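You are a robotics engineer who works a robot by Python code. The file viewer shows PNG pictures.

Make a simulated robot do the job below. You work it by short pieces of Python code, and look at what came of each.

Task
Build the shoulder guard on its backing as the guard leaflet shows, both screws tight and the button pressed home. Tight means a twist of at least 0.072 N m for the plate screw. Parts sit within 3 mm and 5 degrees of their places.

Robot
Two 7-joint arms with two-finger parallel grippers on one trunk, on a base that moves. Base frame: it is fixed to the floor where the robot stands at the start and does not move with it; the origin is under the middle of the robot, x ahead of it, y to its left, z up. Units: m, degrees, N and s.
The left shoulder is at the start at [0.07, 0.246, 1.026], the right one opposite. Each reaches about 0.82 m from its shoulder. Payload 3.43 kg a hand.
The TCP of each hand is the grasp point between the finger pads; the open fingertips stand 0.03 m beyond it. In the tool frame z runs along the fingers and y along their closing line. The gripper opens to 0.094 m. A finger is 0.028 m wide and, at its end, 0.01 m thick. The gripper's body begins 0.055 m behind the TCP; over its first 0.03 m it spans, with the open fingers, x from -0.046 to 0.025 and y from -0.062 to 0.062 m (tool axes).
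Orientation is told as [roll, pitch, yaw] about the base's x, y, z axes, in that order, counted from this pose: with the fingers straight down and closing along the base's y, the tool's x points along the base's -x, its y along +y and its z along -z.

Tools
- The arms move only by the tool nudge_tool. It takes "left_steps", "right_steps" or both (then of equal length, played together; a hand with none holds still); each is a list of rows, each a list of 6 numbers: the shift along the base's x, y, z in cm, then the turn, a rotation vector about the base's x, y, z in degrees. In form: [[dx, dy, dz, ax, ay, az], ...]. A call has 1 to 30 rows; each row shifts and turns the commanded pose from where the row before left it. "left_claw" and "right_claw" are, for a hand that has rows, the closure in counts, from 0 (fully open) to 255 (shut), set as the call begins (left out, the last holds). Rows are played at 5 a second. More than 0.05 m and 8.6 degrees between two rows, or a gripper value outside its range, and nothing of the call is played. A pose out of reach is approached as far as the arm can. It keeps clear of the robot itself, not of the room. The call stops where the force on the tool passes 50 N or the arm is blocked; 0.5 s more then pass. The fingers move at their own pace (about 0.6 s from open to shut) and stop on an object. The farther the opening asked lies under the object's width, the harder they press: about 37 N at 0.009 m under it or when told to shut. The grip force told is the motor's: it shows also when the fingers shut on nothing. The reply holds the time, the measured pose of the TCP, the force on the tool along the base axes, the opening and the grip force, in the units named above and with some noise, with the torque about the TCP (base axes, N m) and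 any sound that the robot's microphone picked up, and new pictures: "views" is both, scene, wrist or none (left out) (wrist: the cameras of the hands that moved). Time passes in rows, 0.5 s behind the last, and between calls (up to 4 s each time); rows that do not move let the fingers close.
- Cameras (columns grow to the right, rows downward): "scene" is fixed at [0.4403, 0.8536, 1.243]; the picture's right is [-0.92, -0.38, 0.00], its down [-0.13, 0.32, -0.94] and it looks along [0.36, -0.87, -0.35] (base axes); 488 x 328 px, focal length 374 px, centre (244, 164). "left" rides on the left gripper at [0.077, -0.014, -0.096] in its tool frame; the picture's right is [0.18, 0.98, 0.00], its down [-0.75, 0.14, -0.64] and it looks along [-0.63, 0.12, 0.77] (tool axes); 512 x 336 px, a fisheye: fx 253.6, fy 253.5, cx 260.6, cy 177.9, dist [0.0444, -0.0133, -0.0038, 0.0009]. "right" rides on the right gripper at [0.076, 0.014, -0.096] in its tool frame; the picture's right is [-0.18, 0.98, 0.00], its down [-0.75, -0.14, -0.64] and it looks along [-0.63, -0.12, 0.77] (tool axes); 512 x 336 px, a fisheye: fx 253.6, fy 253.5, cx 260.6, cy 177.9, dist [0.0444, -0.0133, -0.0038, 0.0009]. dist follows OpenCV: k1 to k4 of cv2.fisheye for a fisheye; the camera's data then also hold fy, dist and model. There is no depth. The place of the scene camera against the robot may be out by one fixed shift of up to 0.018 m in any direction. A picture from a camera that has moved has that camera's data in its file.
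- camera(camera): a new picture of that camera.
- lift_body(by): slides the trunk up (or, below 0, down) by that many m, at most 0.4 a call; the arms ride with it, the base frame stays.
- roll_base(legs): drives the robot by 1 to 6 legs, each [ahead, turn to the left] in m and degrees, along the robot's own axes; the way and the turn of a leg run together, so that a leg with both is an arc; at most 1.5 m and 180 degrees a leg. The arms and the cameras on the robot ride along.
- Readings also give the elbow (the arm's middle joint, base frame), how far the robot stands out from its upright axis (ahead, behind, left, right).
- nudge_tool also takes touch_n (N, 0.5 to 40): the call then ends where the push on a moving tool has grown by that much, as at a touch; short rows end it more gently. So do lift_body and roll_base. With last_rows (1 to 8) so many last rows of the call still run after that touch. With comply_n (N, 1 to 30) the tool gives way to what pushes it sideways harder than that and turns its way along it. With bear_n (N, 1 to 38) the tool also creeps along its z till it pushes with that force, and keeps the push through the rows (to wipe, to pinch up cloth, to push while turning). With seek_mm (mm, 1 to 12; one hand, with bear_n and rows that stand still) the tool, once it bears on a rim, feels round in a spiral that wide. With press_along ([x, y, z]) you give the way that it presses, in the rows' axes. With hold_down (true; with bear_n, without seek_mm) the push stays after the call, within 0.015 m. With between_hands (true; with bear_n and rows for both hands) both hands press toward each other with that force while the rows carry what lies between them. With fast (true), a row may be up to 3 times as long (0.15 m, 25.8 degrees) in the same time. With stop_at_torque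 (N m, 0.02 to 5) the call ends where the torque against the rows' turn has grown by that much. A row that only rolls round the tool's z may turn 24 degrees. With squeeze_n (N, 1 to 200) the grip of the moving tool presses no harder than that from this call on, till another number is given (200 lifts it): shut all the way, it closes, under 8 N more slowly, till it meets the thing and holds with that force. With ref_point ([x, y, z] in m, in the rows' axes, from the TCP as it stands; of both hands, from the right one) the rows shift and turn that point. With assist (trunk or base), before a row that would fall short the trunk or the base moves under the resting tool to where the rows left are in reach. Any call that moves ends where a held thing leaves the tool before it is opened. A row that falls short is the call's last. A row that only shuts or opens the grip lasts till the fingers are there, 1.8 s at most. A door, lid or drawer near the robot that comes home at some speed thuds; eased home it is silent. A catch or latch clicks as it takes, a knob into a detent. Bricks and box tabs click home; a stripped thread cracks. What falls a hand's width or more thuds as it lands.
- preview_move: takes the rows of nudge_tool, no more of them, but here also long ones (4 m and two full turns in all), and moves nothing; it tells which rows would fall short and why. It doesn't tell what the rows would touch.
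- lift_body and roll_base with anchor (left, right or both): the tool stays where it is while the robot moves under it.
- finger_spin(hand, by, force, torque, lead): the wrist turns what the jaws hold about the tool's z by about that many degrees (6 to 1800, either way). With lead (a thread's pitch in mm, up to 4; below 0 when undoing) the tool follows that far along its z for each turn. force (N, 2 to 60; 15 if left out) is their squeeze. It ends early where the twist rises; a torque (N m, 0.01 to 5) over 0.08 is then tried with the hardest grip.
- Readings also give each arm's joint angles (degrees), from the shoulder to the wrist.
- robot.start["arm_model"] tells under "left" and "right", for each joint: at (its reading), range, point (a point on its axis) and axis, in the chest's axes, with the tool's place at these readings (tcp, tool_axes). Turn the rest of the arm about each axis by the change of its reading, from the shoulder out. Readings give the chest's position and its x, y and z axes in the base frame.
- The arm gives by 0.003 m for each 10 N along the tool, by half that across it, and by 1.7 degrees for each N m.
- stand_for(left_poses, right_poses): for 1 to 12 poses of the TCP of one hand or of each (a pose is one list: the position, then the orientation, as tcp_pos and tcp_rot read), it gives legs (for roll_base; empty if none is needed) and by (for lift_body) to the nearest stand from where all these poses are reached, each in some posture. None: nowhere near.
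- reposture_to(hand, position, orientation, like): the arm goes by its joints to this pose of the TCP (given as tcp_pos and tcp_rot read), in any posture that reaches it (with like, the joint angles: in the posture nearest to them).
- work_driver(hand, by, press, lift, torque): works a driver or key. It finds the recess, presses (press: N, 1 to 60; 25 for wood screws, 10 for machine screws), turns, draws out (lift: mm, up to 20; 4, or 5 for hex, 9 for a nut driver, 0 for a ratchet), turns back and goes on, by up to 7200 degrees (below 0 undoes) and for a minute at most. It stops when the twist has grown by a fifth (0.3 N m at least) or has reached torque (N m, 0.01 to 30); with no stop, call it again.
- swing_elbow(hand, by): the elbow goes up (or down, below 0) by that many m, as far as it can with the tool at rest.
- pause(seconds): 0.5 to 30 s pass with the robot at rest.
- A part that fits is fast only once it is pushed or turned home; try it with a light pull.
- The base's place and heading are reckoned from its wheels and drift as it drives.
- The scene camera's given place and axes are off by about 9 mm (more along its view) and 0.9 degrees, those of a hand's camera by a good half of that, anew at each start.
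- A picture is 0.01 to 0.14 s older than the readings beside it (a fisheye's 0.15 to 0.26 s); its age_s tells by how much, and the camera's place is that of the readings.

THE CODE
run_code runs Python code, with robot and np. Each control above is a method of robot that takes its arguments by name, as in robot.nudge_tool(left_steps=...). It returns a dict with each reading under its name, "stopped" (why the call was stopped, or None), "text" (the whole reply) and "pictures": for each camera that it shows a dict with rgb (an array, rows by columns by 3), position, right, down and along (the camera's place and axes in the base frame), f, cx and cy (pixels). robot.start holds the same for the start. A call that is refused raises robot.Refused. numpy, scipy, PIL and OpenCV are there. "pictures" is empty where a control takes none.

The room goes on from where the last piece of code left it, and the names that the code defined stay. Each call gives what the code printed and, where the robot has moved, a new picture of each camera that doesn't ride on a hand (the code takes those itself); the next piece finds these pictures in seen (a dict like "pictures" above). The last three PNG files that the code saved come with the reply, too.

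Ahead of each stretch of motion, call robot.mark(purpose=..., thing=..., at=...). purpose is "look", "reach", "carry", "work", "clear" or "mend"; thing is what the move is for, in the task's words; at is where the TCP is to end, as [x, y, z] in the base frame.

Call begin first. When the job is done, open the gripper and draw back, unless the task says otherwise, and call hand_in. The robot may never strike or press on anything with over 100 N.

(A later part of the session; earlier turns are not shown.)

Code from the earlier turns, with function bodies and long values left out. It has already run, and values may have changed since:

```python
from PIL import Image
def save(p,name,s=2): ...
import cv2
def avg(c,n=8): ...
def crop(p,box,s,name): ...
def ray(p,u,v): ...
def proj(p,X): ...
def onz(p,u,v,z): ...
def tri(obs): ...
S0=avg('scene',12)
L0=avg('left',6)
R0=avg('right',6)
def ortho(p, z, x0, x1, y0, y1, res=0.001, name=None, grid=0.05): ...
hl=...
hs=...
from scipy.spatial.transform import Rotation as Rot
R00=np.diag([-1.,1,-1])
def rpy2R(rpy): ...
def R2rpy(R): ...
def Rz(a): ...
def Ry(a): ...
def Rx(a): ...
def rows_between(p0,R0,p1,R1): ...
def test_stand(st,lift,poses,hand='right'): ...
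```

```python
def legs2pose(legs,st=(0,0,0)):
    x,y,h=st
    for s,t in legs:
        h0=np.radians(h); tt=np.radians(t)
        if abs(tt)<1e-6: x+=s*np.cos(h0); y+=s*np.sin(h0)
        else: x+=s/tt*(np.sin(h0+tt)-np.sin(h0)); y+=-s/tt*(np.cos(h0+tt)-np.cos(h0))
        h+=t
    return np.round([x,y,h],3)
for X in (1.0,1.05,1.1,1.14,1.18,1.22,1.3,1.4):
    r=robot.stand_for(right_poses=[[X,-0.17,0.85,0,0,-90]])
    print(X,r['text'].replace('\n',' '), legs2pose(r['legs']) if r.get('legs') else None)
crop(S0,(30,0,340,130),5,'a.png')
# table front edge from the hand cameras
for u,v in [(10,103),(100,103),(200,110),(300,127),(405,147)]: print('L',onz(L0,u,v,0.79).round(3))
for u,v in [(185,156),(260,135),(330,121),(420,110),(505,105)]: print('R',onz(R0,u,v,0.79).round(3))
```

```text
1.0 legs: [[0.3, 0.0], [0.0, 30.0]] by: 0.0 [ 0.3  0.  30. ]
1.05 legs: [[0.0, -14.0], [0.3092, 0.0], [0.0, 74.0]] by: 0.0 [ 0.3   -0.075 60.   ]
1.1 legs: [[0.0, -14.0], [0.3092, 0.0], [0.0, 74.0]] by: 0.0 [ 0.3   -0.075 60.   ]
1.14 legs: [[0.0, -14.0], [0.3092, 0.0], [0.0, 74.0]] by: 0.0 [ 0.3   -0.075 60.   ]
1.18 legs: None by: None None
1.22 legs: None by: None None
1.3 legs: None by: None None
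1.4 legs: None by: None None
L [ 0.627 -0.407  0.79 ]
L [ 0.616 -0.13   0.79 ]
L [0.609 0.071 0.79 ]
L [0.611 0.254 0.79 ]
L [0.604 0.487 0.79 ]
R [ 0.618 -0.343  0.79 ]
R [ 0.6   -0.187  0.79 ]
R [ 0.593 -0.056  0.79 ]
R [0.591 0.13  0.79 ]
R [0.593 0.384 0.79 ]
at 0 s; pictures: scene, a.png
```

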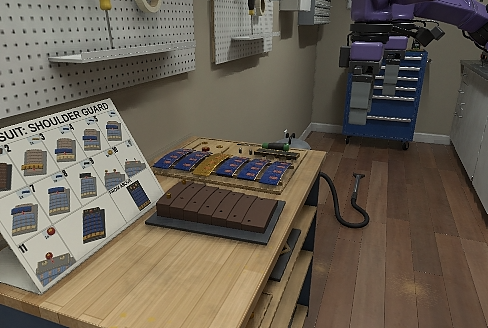

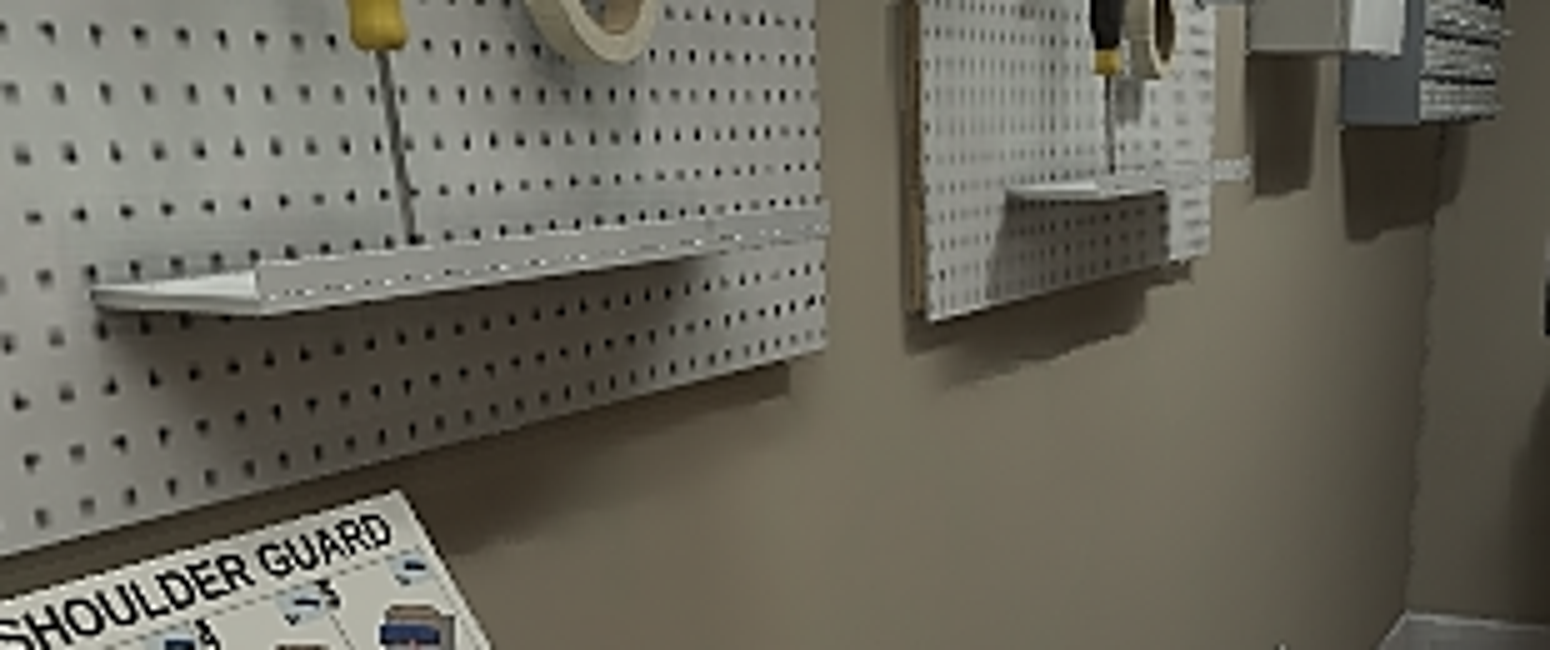

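```python
for u,v in [(3,217),(30,211),(60,204),(95,197)]: print('wall',onz(R0,u,v,0.0).round(3))
from scipy.optimize import fsolve
def endp(legs):
    x,y,h=0,0,0
    for s,t in legs:
        h0=np.radians(h); tt=np.radians(t)
        x+=s/tt*(np.sin(h0+tt)-np.sin(h0)); y+=-s/tt*(np.cos(h0+tt)-np.cos(h0)); h+=t
    return np.array([x,y])
a=48
s=fsolve(lambda s:endp([[s[0],-a],[s[1],a+42]])-[0.294,-0.10],[0.2,0.1]); print(s)
legs=[[float(s[0]),-a],[float(s[1]),a+42]]
print(legs,legs2pose(legs))
if s.min()>0.03:
    robot.mark(purpose='reach',thing='gold lame (stand at the bench)',at=[0.727,0.081,1.10])
    r=robot.roll_base(legs=legs); print(r['text'])
    L1=avg('left',4); R1=avg('right',4)
    save(L1,'a.png'); save(R1,'b.png')
```

```text
wall [ 1.377 -3.362  0.   ]
wall [ 1.348 -2.631  0.   ]
wall [ 1.319 -2.068  0.   ]
wall [ 1.304 -1.603  0.   ]
[0.24276184 0.08748336]
[[0.2427618433160167, -48], [0.08748336399947929, 90]] [ 0.294 -0.1   42.   ]
clock: 6.8
left_tcp_pos: [0.5506, 0.3431, 1.1025]
left_tcp_rot: [0.0, -0.2, 42.1]
left_wrist_force: [-0.4, 0.0, -0.4]
left_ft_torque: [-0.03, -0.01, 0.0]
left_opening: 0.0941
left_grasp_force: 0.0
left_joint angles: [165.4, 7.6, 22.2, 85.1, 19.0, -101.3, 52.7]
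left_elbow: [0.24, 0.217, 1.2968]
right_tcp_pos: [0.7292, 0.0844, 1.0998]
right_tcp_rot: [0.1, 0.0, 42.1]
right_wrist_force: [-0.5, -0.3, 0.1]
right_ft_torque: [0.02, -0.01, -0.03]
right_opening: 0.094
right_grasp_force: 0.2
right_joint angles: [148.0, 35.5, 61.1, 94.8, 94.6, 119.3, -170.7]
right_elbow: [0.721, -0.2476, 1.2313]
trunk travel left (down, up): [-0.606, 0.234]
robot x, y, heading: [0.2995, -0.0933, 42.2]
stands out: [0.545, 0.272, 0.339, 0.472]
chest position: [0.2956, -0.0982, 1.0253]
chest axes: [[0.7425, 0.6698, -0.0003], [-0.6698, 0.7425, -0.0001], [0.0002, 0.0003, 1.0]]
at 7 s; pictures: scene, a.png, b.png
```

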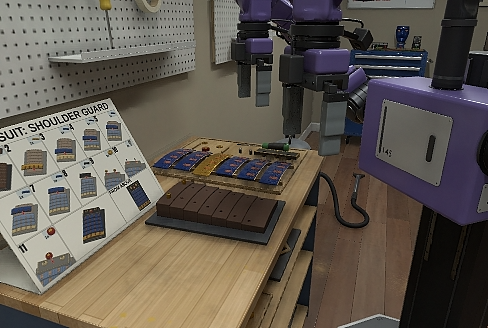

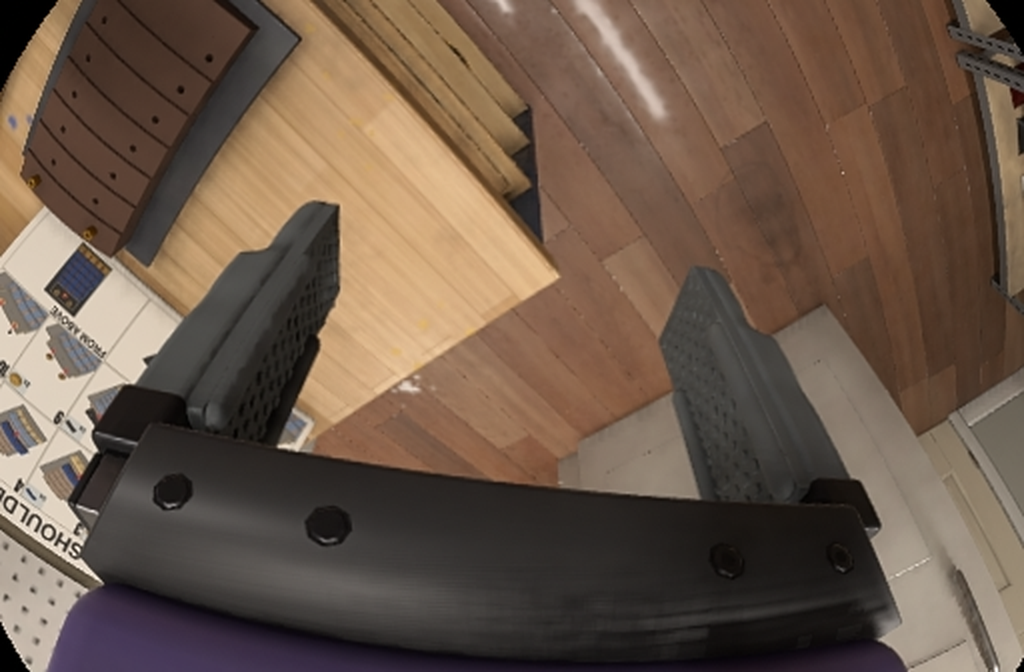

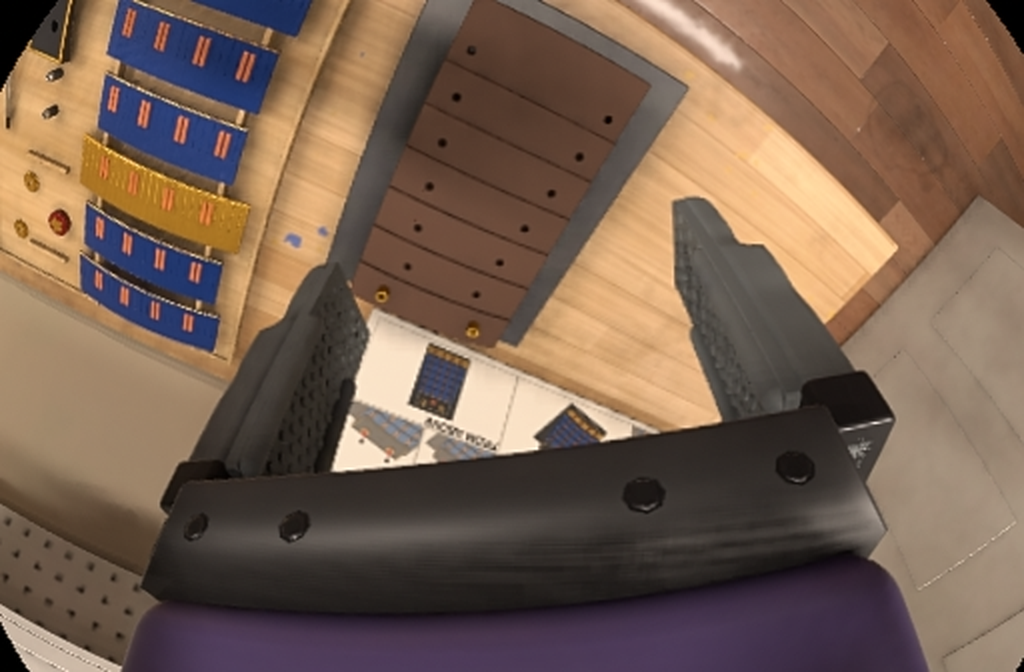

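```python
def avg(c,n=6):
    acc=[];tc=[]
    for i in range(n):
        r=robot.camera(camera=c); acc.append(r['pictures'][c])
    p=dict(acc[0]); f=np.mean([a['rgb'].astype(float) for a in acc],0)
    p['rgb']=np.clip(f,0,255).round().astype(np.uint8); p['rgbf']=f; p['cam']=c
    p['position']=np.mean([a['position'] for a in acc],0)
    M=np.mean([np.stack([a['right'],a['down'],a['along']],1) for a in acc],0)
    U,_,Vt=np.linalg.svd(M); M=U@Vt
    p['right'],p['down'],p['along']=M.T
    p['possd']=np.std([a['position'] for a in acc],0)
    p['reply']={k:v for k,v in r.items() if k!='pictures'}
    return p
R1=avg('right',10); L1=avg('left',10)
print(R1['possd'],R1['position'],R1['reply'].keys())
ortho(R1,0.815,0.62,1.18,-0.45,0.25,0.0005,'a.png')
def virt(p,target,fov,up=(0,0,1),size=(1000,800),name=None):
    z=np.array(target,float)-p['position']; z/=np.linalg.norm(z)
    x=np.cross(z,up); x/=np.linalg.norm(x); y=np.cross(z,x)
    f=size[0]/2/np.tan(np.radians(fov/2))
    U,V=np.meshgrid(np.arange(size[0])-size[0]/2,np.arange(size[1])-size[1]/2)
    D=U[...,None]/f*x+V[...,None]/f*y+z
    uv=proj(p,p['position']+D).astype(np.float32)
    im=cv2.remap(p['rgb'],uv[...,0],uv[...,1],cv2.INTER_CUBIC)
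    if name: Image.fromarray(im).save(name)
    return im
virt(R1,[1.04,0.15,0.86],40,name='b.png');
virt(L1,[1.06,0.15,0.92],45,name='c.png');
```

```text
[0.00000000e+00 6.93889390e-18 2.22044605e-16] [0.6628 0.0441 1.1968] dict_keys(['stopped', 'text', 'taken'])
at 7 s; pictures: a.png, b.png, c.png
```

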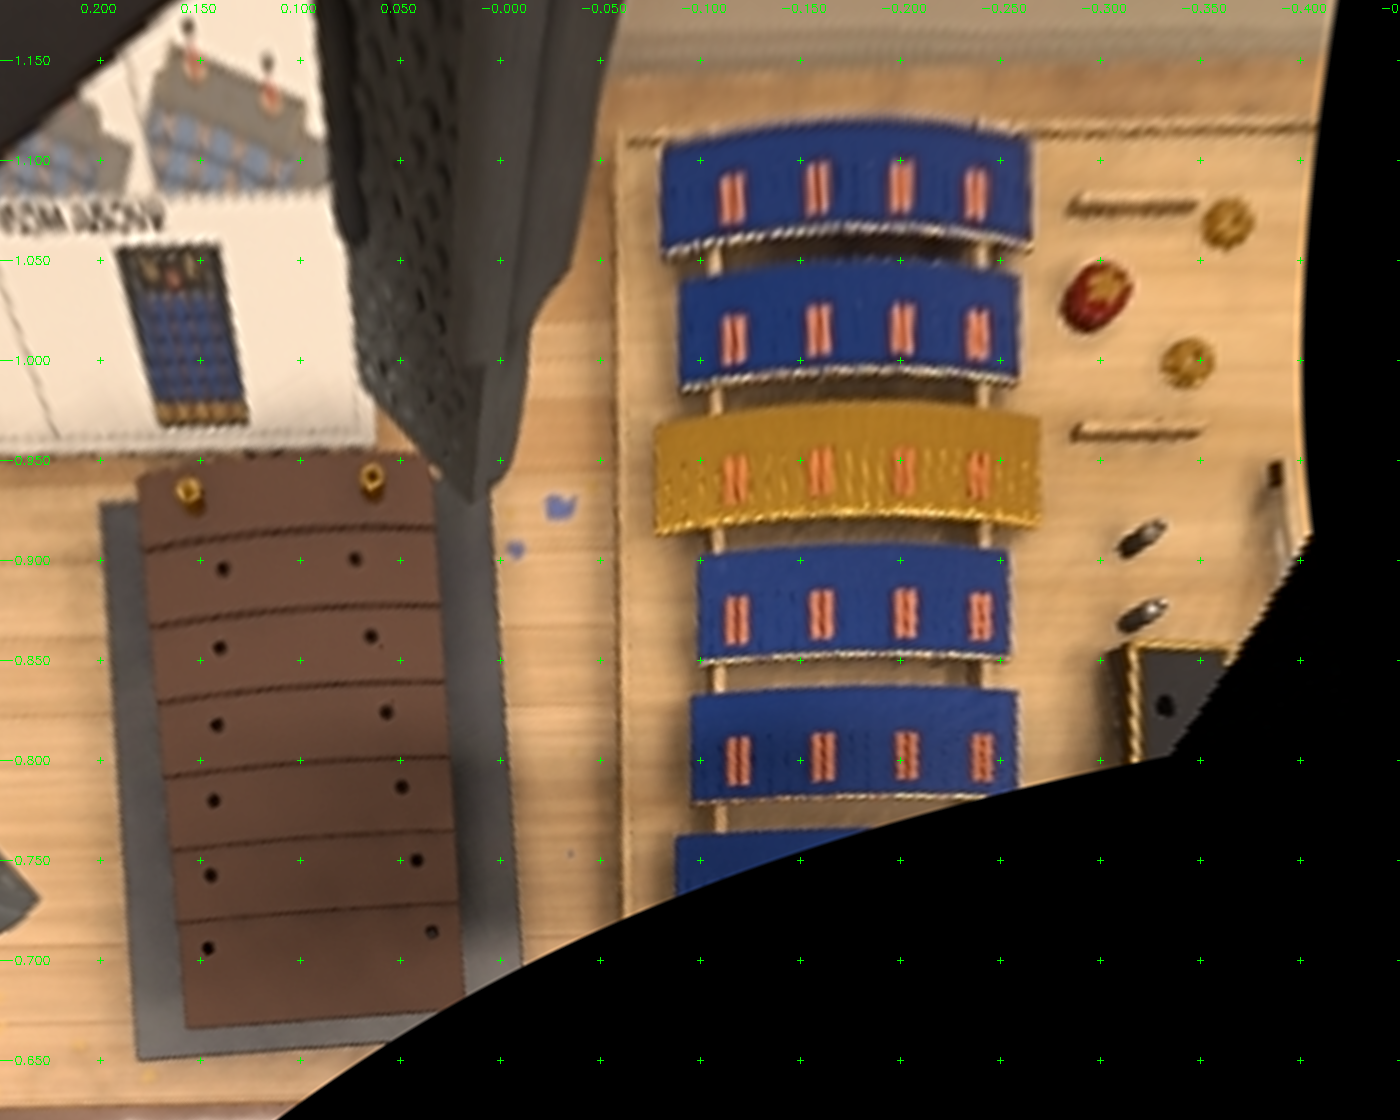

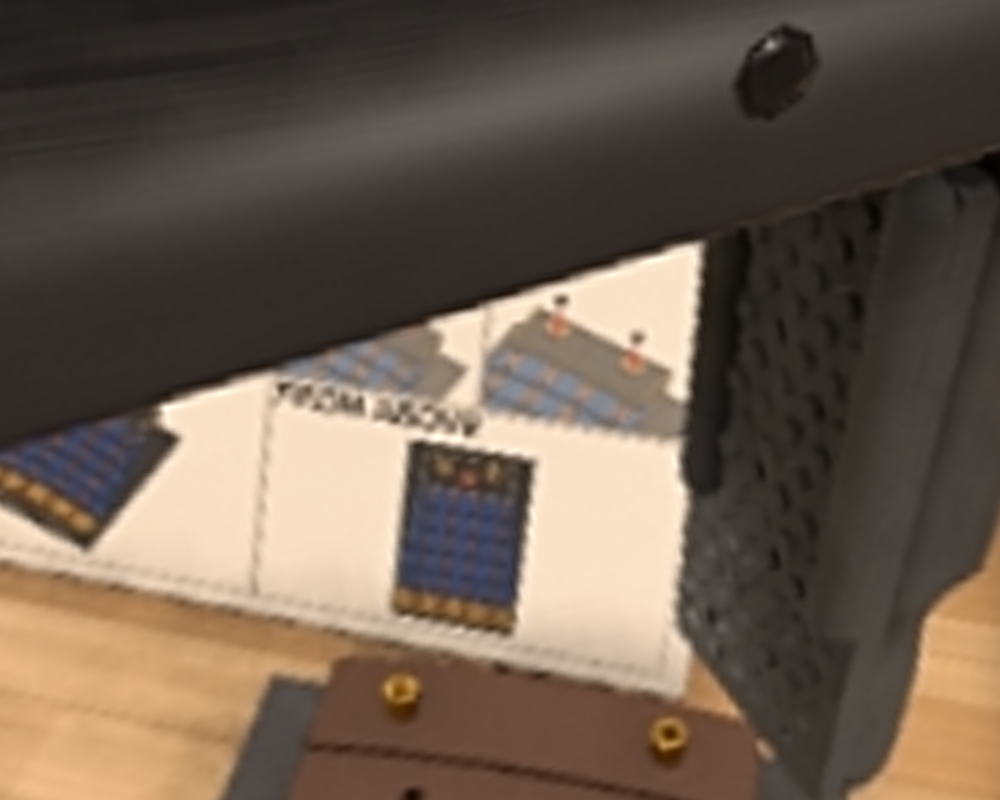

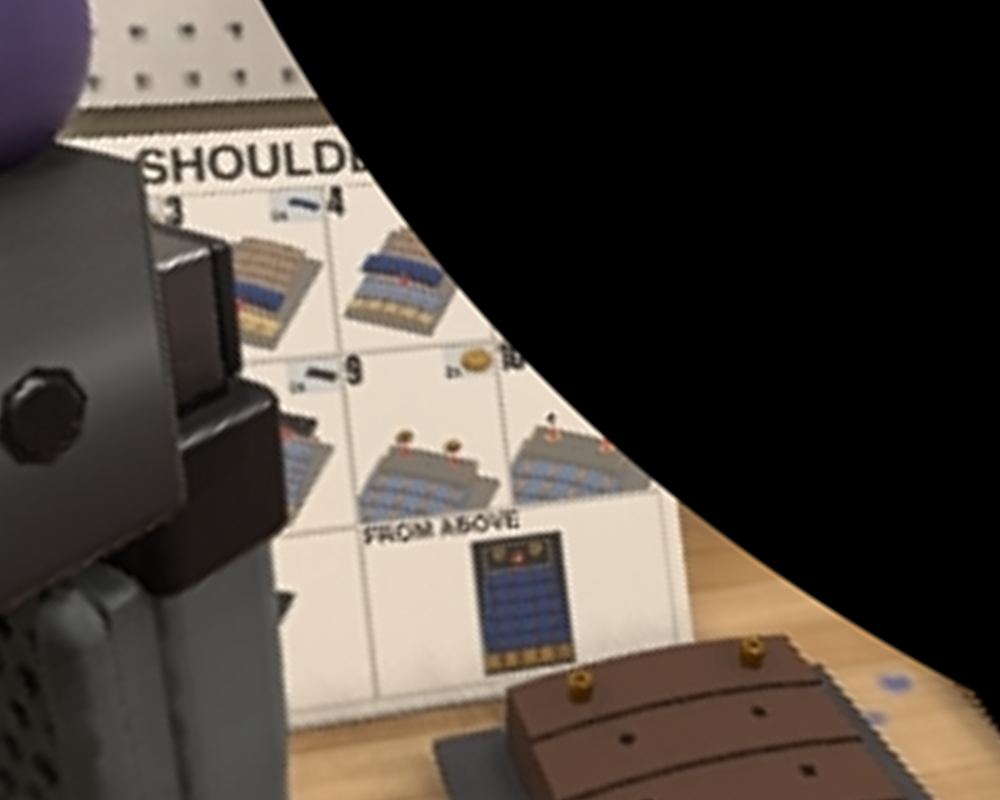

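```python
from scipy.spatial.transform import Slerp
from scipy.interpolate import PchipInterpolator
ST={'r':r}
ST['r']=None
def upd(r):
    ST['r']=r; return r
def pose(hand='right'):
    r=ST['r']; return np.array(r[hand+'_tcp_pos']),rpy2R(r[hand+'_tcp_rot'])
def brief(r,hand='right'):
    print('t',r['clock'],'stop:',r['stopped'],'| pos',r[hand+'_tcp_pos'],'rot',r[hand+'_tcp_rot'],'F',r[hand+'_wrist_force'],'T',r[hand+'_ft_torque'],'open',r[hand+'_opening'],'grip',r[hand+'_grasp_force'])
    std=('clock','left_','right_','trunk travel','robot x','stands out','chest ')
    for l in r['text'].split('\n'):
        if not l.startswith(std): print('   >',l)
def asR(o): 
    o=np.asarray(o,float); return o if o.shape==(3,3) else rpy2R(o)
def path_rows(p0,R0,wps,vmax=3.5,wmax=7.5,n=None,ease=True):
    Ps=[np.array(p0,float)]+[np.array(w[0],float) for w in wps]; Rs=[R0]+[asR(w[1]) for w in wps]
    seg=[max(np.linalg.norm(Ps[i+1]-Ps[i])*100/vmax,np.degrees(Rot.from_matrix(Rs[i+1]@Rs[i].T).magnitude())/wmax,1e-3) for i in range(len(wps))]
    T=np.concatenate([[0],np.cumsum(seg)])
    fp=PchipInterpolator(T,np.array(Ps)); fr=Slerp(T,Rot.from_matrix(np.array(Rs)))
    N=n or int(np.ceil(T[-1]+(1.3 if ease else 0)))
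    while True:
        w=np.ones(N)
        if ease and N>=3: w[0]=0.5; w[-1]=0.35
        if ease and N>=6: w[-2]=0.75
        t=np.concatenate([[0],np.cumsum(w)])/w.sum()*T[-1]; t[-1]=T[-1]; t=np.clip(t,0,T[-1])
        pp=fp(t); rr=fr(t).as_matrix()
        rows=np.array([rows_between(pp[i],rr[i],pp[i+1],rr[i+1]) for i in range(N)])
        if np.linalg.norm(rows[:,:3],axis=1).max()<4.9 and np.linalg.norm(rows[:,3:],axis=1).max()<8.5: break
        N+=1
    return [[round(float(v),4) for v in row] for row in rows]
def claw_for(w): return int(np.clip(round(255*(1-w/0.094)),0,255))
def go(wps,hand='right',width=None,vmax=3.5,wmax=7.5,n=None,preview=False,quiet=False,ease=True,**kw):
    p0,R0=pose(hand); rows=path_rows(p0,R0,wps,vmax,wmax,n,ease)
    assert len(rows)<=30,len(rows)
    pv=robot.preview_move(**{hand+'_steps':rows})['text']
    if preview or 'every row is in reach' not in pv:
        print('PREVIEW',len(rows),pv)
        if preview: return None
        raise RuntimeError('not in reach')
    a={hand+'_steps':rows}
    if width is not None: a[hand+'_claw']=claw_for(width)
    r=upd(robot.nudge_tool(**a,**kw))
    if not quiet: brief(r,hand)
    return r
V={'R1':R1,'L1':L1,'S0':S0}
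def snap(name,c='right',n=6):
    p=avg(c,n); V[name]=p
    if c!='scene': p['tcp']=pose(c); p['opening']=ST['r'][c+'_opening']
    return p
robot.mark(purpose='reach',thing='gold lame',at=[0.945,-0.173,0.85])
r=upd(robot.lift_body(by=0.13,anchor='right')); print(r['text'])
go([([0.945,-0.173,0.92],[0,0,-90])],preview=True)
go([([0.79,0.01,1.02],[0,0,-5])])
snap('R2'); save(V['R2'],'a.png')
```

```text
clock: 9.4
left_tcp_pos: [0.5524, 0.3422, 1.2329]
left_tcp_rot: [0.0, -0.2, 42.1]
left_wrist_force: [0.3, -0.8, -0.4]
left_ft_torque: [0.01, 0.01, 0.03]
left_opening: 0.0941
left_grasp_force: 0.0
left_joint angles: [165.4, 7.4, 22.1, 84.6, 19.4, -101.8, 52.8]
left_elbow: [0.2412, 0.2177, 1.4265]
right_tcp_pos: [0.7297, 0.0845, 1.0995]
right_tcp_rot: [0.0, 0.0, 42.1]
right_wrist_force: [0.6, 0.3, -0.2]
right_ft_torque: [0.01, -0.01, -0.01]
right_opening: 0.094
right_grasp_force: 0.0
right_joint angles: [137.0, 42.0, 59.4, 110.0, 91.8, 100.2, -154.2]
right_elbow: [0.7544, -0.2511, 1.3106]
trunk travel left (down, up): [-0.736, 0.104]
robot x, y, heading: [0.2995, -0.0933, 42.1]
stands out: [0.545, 0.272, 0.338, 0.497]
chest position: [0.2973, -0.0986, 1.1535]
chest axes: [[0.7426, 0.6697, -0.0002], [-0.6697, 0.7426, 0.0001], [0.0002, 0.0001, 1.0]]
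PREVIEW 19 every row is in reach
t 11.5 stop: None | pos [0.7906, 0.0093, 1.022] rot [-0.2, 0.2, -5.2] F [0.4, 0.2, -0.3] T [0.03, 0.02, 0.02] open 0.094 grip 0.1
   > right joints allow a turn about the tool's z of: [290.0, -60.0]
at 11 s; pictures: scene, a.png
```

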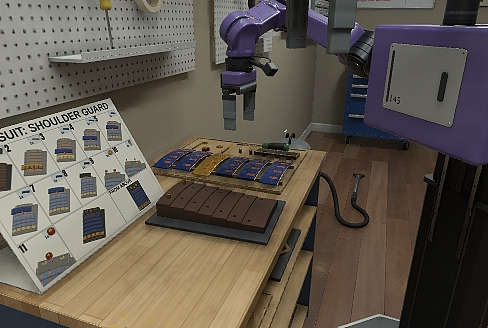

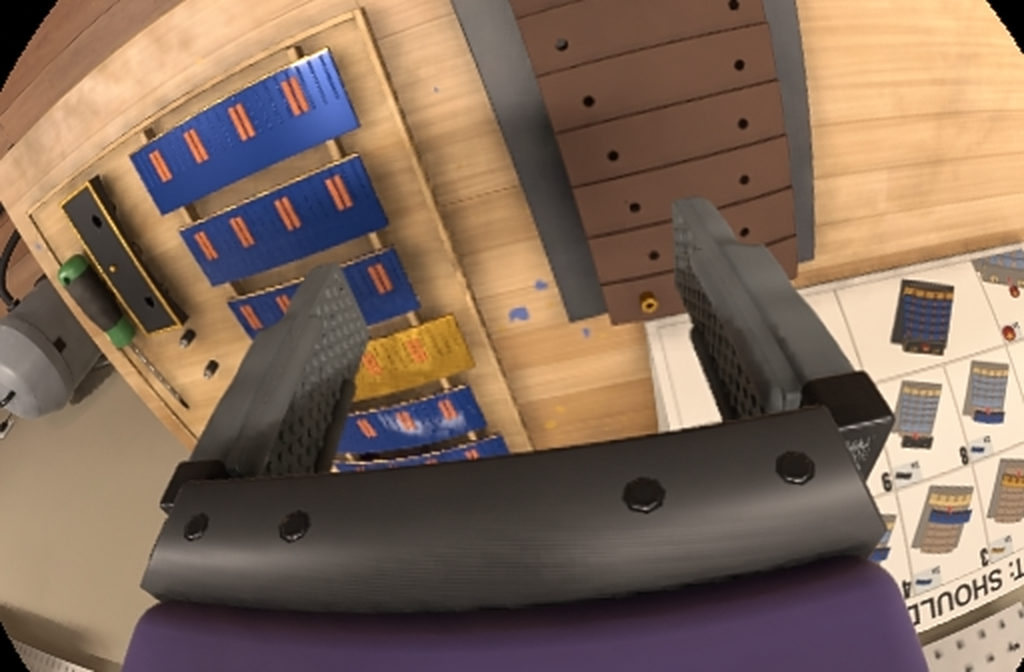

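```python
snap('S2','scene'); snap('L2','left')
go([([0.875,-0.075,0.965],[0,0,-52])])
snap('R3'); snap('S3','scene'); save(V['R3'],'a.png')
```

```text
t 13.5 stop: None | pos [0.8759, -0.0761, 0.964] rot [0.1, 0.2, -51.6] F [-0.2, 0.4, -0.4] T [0.0, -0.01, 0.01] open 0.094 grip 0.0
   > right joints allow a turn about the tool's z of: [250.0, -90.0]
at 13 s; pictures: scene, a.png
```

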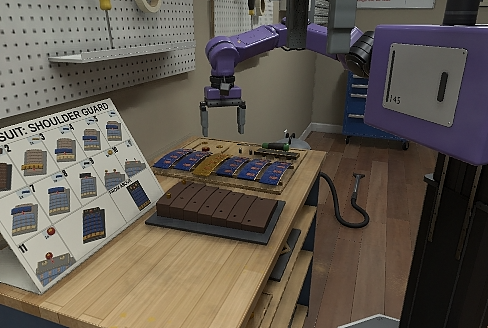

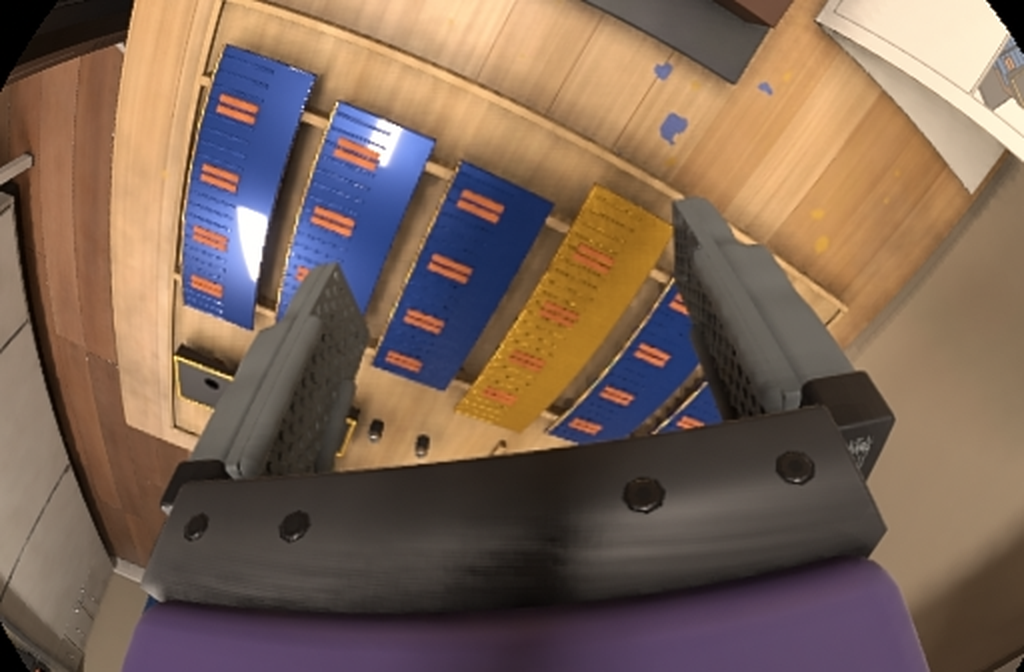

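```python
go([([0.938,-0.173,0.90],[0,0,-90])])
snap('R4'); snap('S4','scene'); save(V['R4'],'a.png')
```

```text
t 15.5 stop: None | pos [0.9363, -0.1725, 0.9007] rot [-0.1, -0.2, -90.2] F [1.0, 0.2, 0.9] T [-0.02, 0.01, 0.01] open 0.094 grip 0.1
   > right joints allow a turn about the tool's z of: [230.0, -110.0]
at 15 s; pictures: scene, a.png
```

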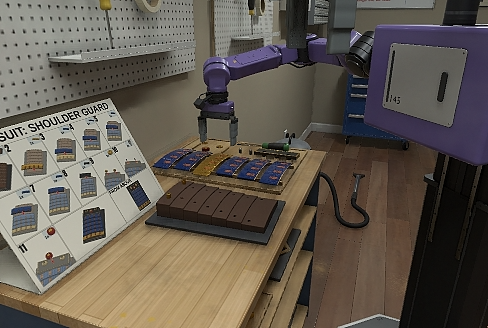

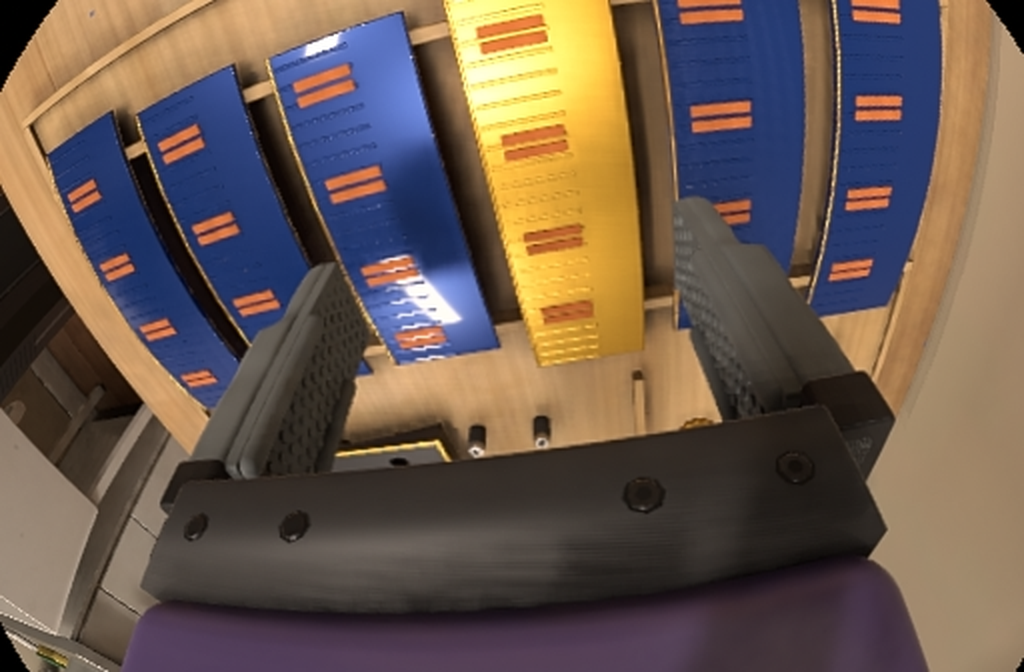

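```python
from scipy.optimize import least_squares
from scipy import ndimage as ndi
poly=np.array([(337,260),(310,266),(290,296),(280,320),(256,333),(190,460),(174,461),(158,500),(163,512),(140,590),(158,605),(118,672),(922,672),(892,570),(870,558),(888,530),(874,470),(897,420),(874,370),(842,368),(767,243),(740,238),(714,201),(680,194),(669,203),(673,280),(690,335),(723,420),(335,470),(358,385),(371,335)])/2
GM=np.zeros((336,512),np.uint8); cv2.fillPoly(GM,[poly.round().astype(np.int32)],1)
U,Vv=np.meshgrid(np.arange(512),np.arange(336)); GM[np.hypot(U-260.6,Vv-177.9)>288]=1
CAL={'right':np.zeros(6),'left':np.zeros(6),'scene':np.zeros(6)}
def corr(p,d=None,e=None):
    d=CAL[p.get('cam','scene')] if d is None else d
    M=np.stack([p['right'],p['down'],p['along']],1)
    q=dict(p); q['position']=p['position']+M@d[:3]; M2=M@Rot.from_rotvec(d[3:6]).as_matrix()
    if e is None: e=p.get('e')
    if e is not None:
        q['position']=q['position']+e[:3]; M2=Rot.from_rotvec(e[3:]).as_matrix()@M2
    q['right'],q['down'],q['along']=M2.T
    return q
def patch(p,X,hx,hy,res=0.0003,slope=(0,0)):
    xs=np.arange(-hx,hx+1e-9,res); ys=np.arange(-hy,hy+1e-9,res)
    A,B=np.meshgrid(xs,ys,indexing='ij')
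    W=np.stack([X[0]+A,X[1]+B,X[2]+slope[0]*A+slope[1]*B],-1)
    uv=proj(p,W).astype(np.float32)
    im=cv2.remap(p['rgbf'].astype(np.float32),uv[...,0],uv[...,1],cv2.INTER_LINEAR)
    m=cv2.remap(GM if p['cam']=='right' else np.zeros_like(GM),uv[...,0],uv[...,1],cv2.INTER_NEAREST,borderValue=1)
    return im,m,W
def find_lace(p,X,gold=False,sl=0):
    q=corr(p); X=np.array(X,float)
    for it in range(3):
        im,m,W=patch(q,X,0.019 if it==0 else 0.016,0.014 if it==0 else 0.009,slope=(0,sl))
        if gold: s=(im[...,0]-im[...,1])/(im[...,0]+im[...,1]+1)
        else: s=(im[...,0]-im[...,2])
        lo=np.percentile(s,25); hi=np.percentile(s,97)
        w=np.clip((s-lo)/(hi-lo+1e-9)*2.5-0.6,0,1)*(m==0)
        lab,n=ndi.label(ndi.binary_closing(w>0.3,np.ones((1,9))))
        if n==0: return None
        k=1+np.argmax(ndi.sum(w,lab,range(1,n+1))); mk=ndi.binary_dilation(lab==k,iterations=3)
        w=w*mk; X=(W*w[...,None]).sum((0,1))/w.sum()
    area=w.sum()*0.09
    if (m[ndi.binary_dilation(mk,iterations=2)]>0).any(): return None
    return proj(q,X),area
def find_hole(p,X,sl=0,rad=0.010):
    q=corr(p); X=np.array(X,float)
    for it in range(3):
        h=rad if it==0 else 0.0055
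        im,m,W=patch(q,X,h,h,0.0002,slope=(0,sl))
        s=im[...,0]; bg=np.median(s); sm=ndi.gaussian_filter(s,6)
        if it==0:
            i=np.unravel_index(np.argmin(sm+1000*m),sm.shape); X=W[i]; continue
        w=np.clip((bg-s)/(bg-sm.min()+1e-6)*1.6-0.3,0,1)*(np.linalg.norm(W-X,axis=-1)<0.005)
        if w.sum()==0 or m.any(): return None
        X=(W*w[...,None]).sum((0,1))/w.sum()
    return proj(q,X),2*np.sqrt(w.sum()*0.04/np.pi)
PT={}
lx=[0.727,0.800,0.871,0.943,1.012,1.084]; ly=[-0.118,-0.160,-0.202,-0.240]
for i in range(6):
    for j in range(4): PT['lace%d%d'%(i,j)]=np.array([lx[i]-0.002,ly[j],0.817 if j in(1,2) else 0.813])
hp=[((208,948),(432,932)),((211,875),(417,860)),((213,800),(402,787)),((217,725),(387,712)),((220,648),(371,636)),((223,569),(355,559))]
for i,pr in enumerate(hp):
    for j,(c,rw) in enumerate(pr):
        uv=proj(R1,[1.18-rw*0.0005,0.25-c*0.0005,0.815]); PT['hole%d%d'%(i,j)]=onz(R1,uv[0],uv[1],0.82+0.0034*i)
def detect(views,names):
    O=[]
    for vn in views:
        p=V[vn]
        for k in names:
            X=PT[k]; uv=proj(corr(p),X)
            if not(3<uv[0]<509 and 3<uv[1]<333): continue
            if p['cam']=='right' and GM[int(uv[1]),int(uv[0])]: continue
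            if k.startswith('lace'): o=find_lace(p,X,k[4]=='3',[-0.17,-0.06,0.06,0.17][int(k[5])])
            else: o=find_hole(p,X,[-0.13,0.13][int(k[5])])
            if o is not None: O.append((vn,k,o[0],o[1]))
    return O
OBS=detect(['R1','R2','R3','R4'],list(PT))
def showobs(vn,O,name,s=2):
    im=cv2.resize(V[vn]['rgb'],None,fx=s,fy=s,interpolation=cv2.INTER_CUBIC)
    for v,k,uv,a in O:
        if v==vn:
            c=tuple(int(round(x)) for x in (uv+0.5)*s-0.5); cv2.drawMarker(im,c,(0,255,0),cv2.MARKER_CROSS,7,1); cv2.putText(im,'%s %.0f'%(k[4:],a),(c[0]+8,c[1]),0,0.35,(255,255,255),1)
    if name: Image.fromarray(im).save(name)
    return im
Image.fromarray(np.vstack([showobs('R1',OBS,None)[:480],showobs('R2',OBS,None)[:480]])).save('a.png')
Image.fromarray(np.vstack([showobs('R3',OBS,None)[:480],showobs('R4',OBS,None)[:480]])).save('b.png')
```

```text
Traceback (most recent call last):
  File "code13", line 72, in <module>
    OBS=detect(['R1','R2','R3','R4'],list(PT))
  File "code13", line 69, in detect
    else: o=find_hole(p,X,[-0.13,0.13][int(k[5])])
            ~~~~~~~~~^^^^^^^^^^^^^^^^^^^^^^^^^^^^^
  File "code13", line 47, in find_hole
    i=np.unravel_index(np.argmin(sm+1000*m),sm.shape); X=W[i]; continue
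                                    ~~~~^~
OverflowError: Python integer 1000 out of bounds for uint8
at 15 s; pictures: none, as the robot has not moved
```

```python
_patch=patch
def patch(*a,**k):
    im,m,W=_patch(*a,**k); return im,m.astype(float),W
OBS=detect(['R1','R2','R3','R4'],list(PT))
def showobs(vn,O,name,s=2):
    im=cv2.resize(V[vn]['rgb'],None,fx=s,fy=s,interpolation=cv2.INTER_CUBIC)
    for v,k,uv,a in O:
        if v==vn:
            c=tuple(int(round(x)) for x in (uv+0.5)*s-0.5); cv2.drawMarker(im,c,(0,255,0),cv2.MARKER_CROSS,7,1); cv2.putText(im,'%s %.0f'%(k[4:],a),(c[0]+8,c[1]),0,0.35,(255,255,255),1)
    if name: Image.fromarray(im).save(name)
    return im
Image.fromarray(np.vstack([showobs('R1',OBS,None)[:480],showobs('R2',OBS,None)[:480]])).save('a.png')
Image.fromarray(np.vstack([showobs('R3',OBS,None)[:480],showobs('R4',OBS,None)[:480]])).save('b.png')
```

```text
at 15 s; pictures: a.png, b.png
```

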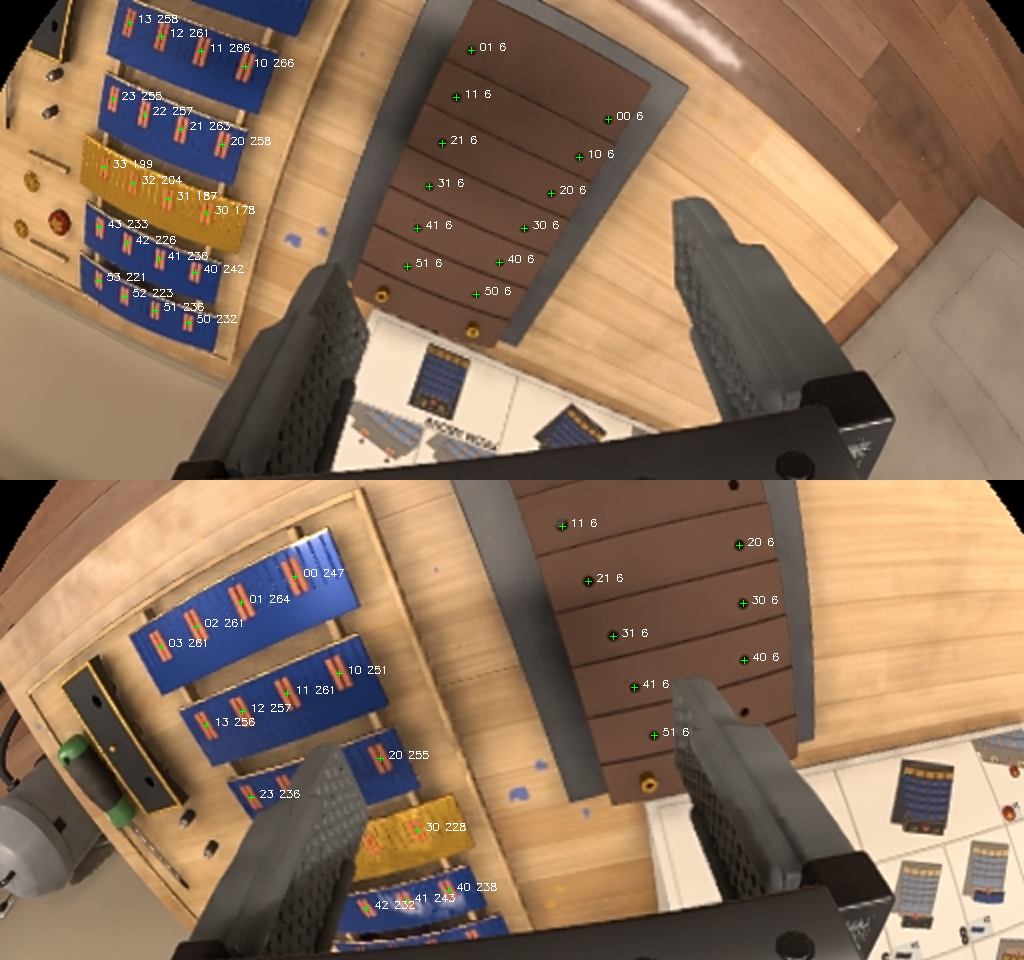

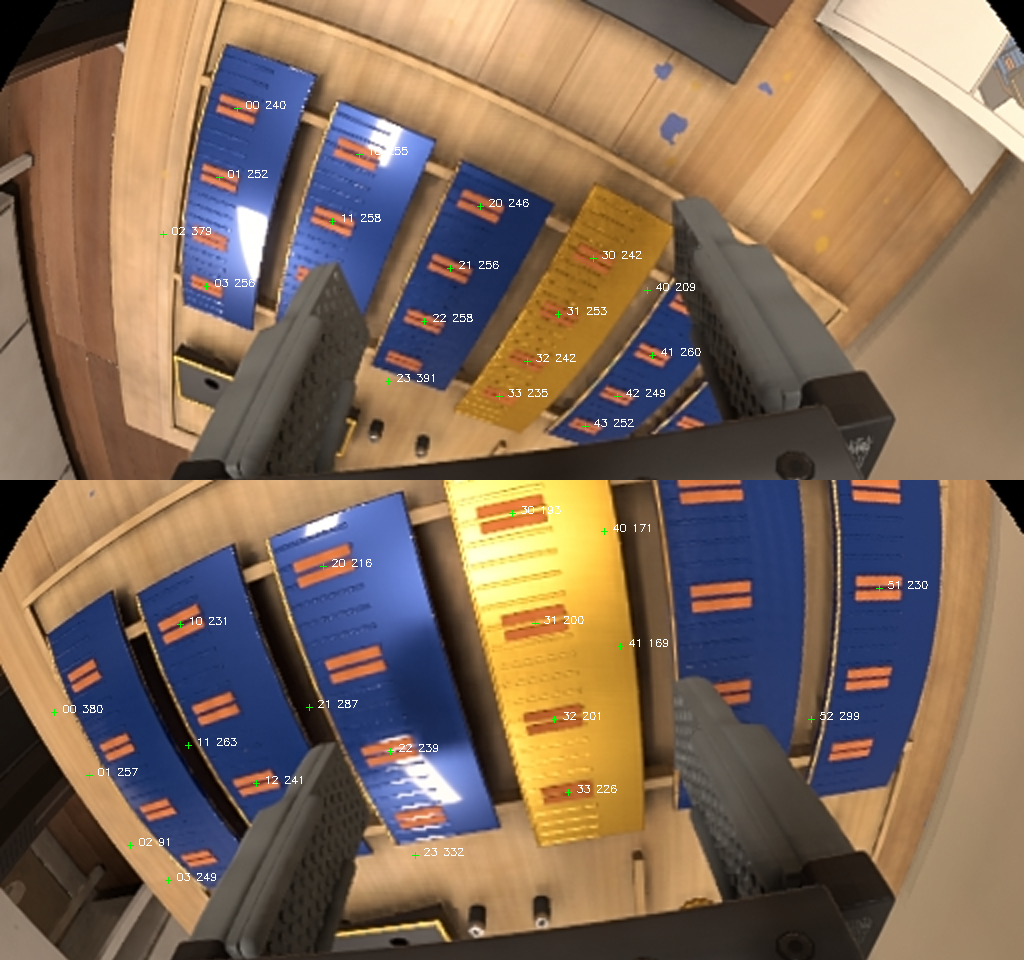

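```python
MOUNT={'right':dict(position=np.array([0.076,0.014,-0.096])),'left':dict(position=np.array([0.077,-0.014,-0.096]))}
# mount (camera in tool frame) from the start readings
def cam_in_tool(p):
    t,R=p['tcp']; q=dict(p); q['position']=R.T@(p['position']-t)
    for k in ('right','down','along'): q[k]=R.T@p[k]
    q.pop('e',None); return q
for vn in ['R2','R3','R4']:
    q=cam_in_tool(V[vn]); print(q['position'].round(4),q['right'].round(4),q['down'].round(4),q['along'].round(4))
q=cam_in_tool(V['R4'])
im=cv2.resize(V['R3']['rgb'],None,fx=8,fy=8,interpolation=cv2.INTER_CUBIC)
for X in [(0.014,-0.047,0.03),(-0.014,-0.047,0.03),(0.014,-0.057,0.03),(0.014,0.047,0.03),(-0.014,0.047,0.03),(0.014,0.057,0.03)]:
    uv=proj(q,X); print(X,uv.round(1)); cv2.drawMarker(im,tuple(int(x) for x in (uv+.5)*8),(0,255,0),cv2.MARKER_CROSS,14,1)
Image.fromarray(np.hstack([im[115*8:205*8,135*8:205*8],im[85*8:175*8,320*8:390*8]])).save('a.png')
im=cv2.resize(V['R1']['rgb'],None,fx=8,fy=8,interpolation=cv2.INTER_CUBIC)
Image.fromarray(np.hstack([im[115*8:205*8,135*8:205*8],im[85*8:175*8,320*8:390*8]])).save('b.png')
```

```text
[ 0.0773  0.0147 -0.0964] [-0.1806  0.9836 -0.002 ] [-0.7532 -0.1396 -0.6428] [-0.6326 -0.1146  0.766 ]
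[ 0.077   0.015  -0.0964] [-0.1862  0.9825 -0.0022] [-0.751  -0.1438 -0.6445] [-0.6335 -0.1183  0.7646]
[ 0.0781  0.0154 -0.0962] [-1.851e-01  9.827e-01 -5.000e-04] [-0.7526 -0.142  -0.643 ] [-0.632  -0.1187  0.7658]
(0.014, -0.047, 0.03) [177.2 137.4]
(-0.014, -0.047, 0.03) [192.8 173.4]
(0.014, -0.057, 0.03) [162.6 140.5]
(0.014, 0.047, 0.03) [338.2 110.3]
(-0.014, 0.047, 0.03) [338.8 151.4]
(0.014, 0.057, 0.03) [355.3 108.2]
at 15 s; pictures: a.png, b.png
```

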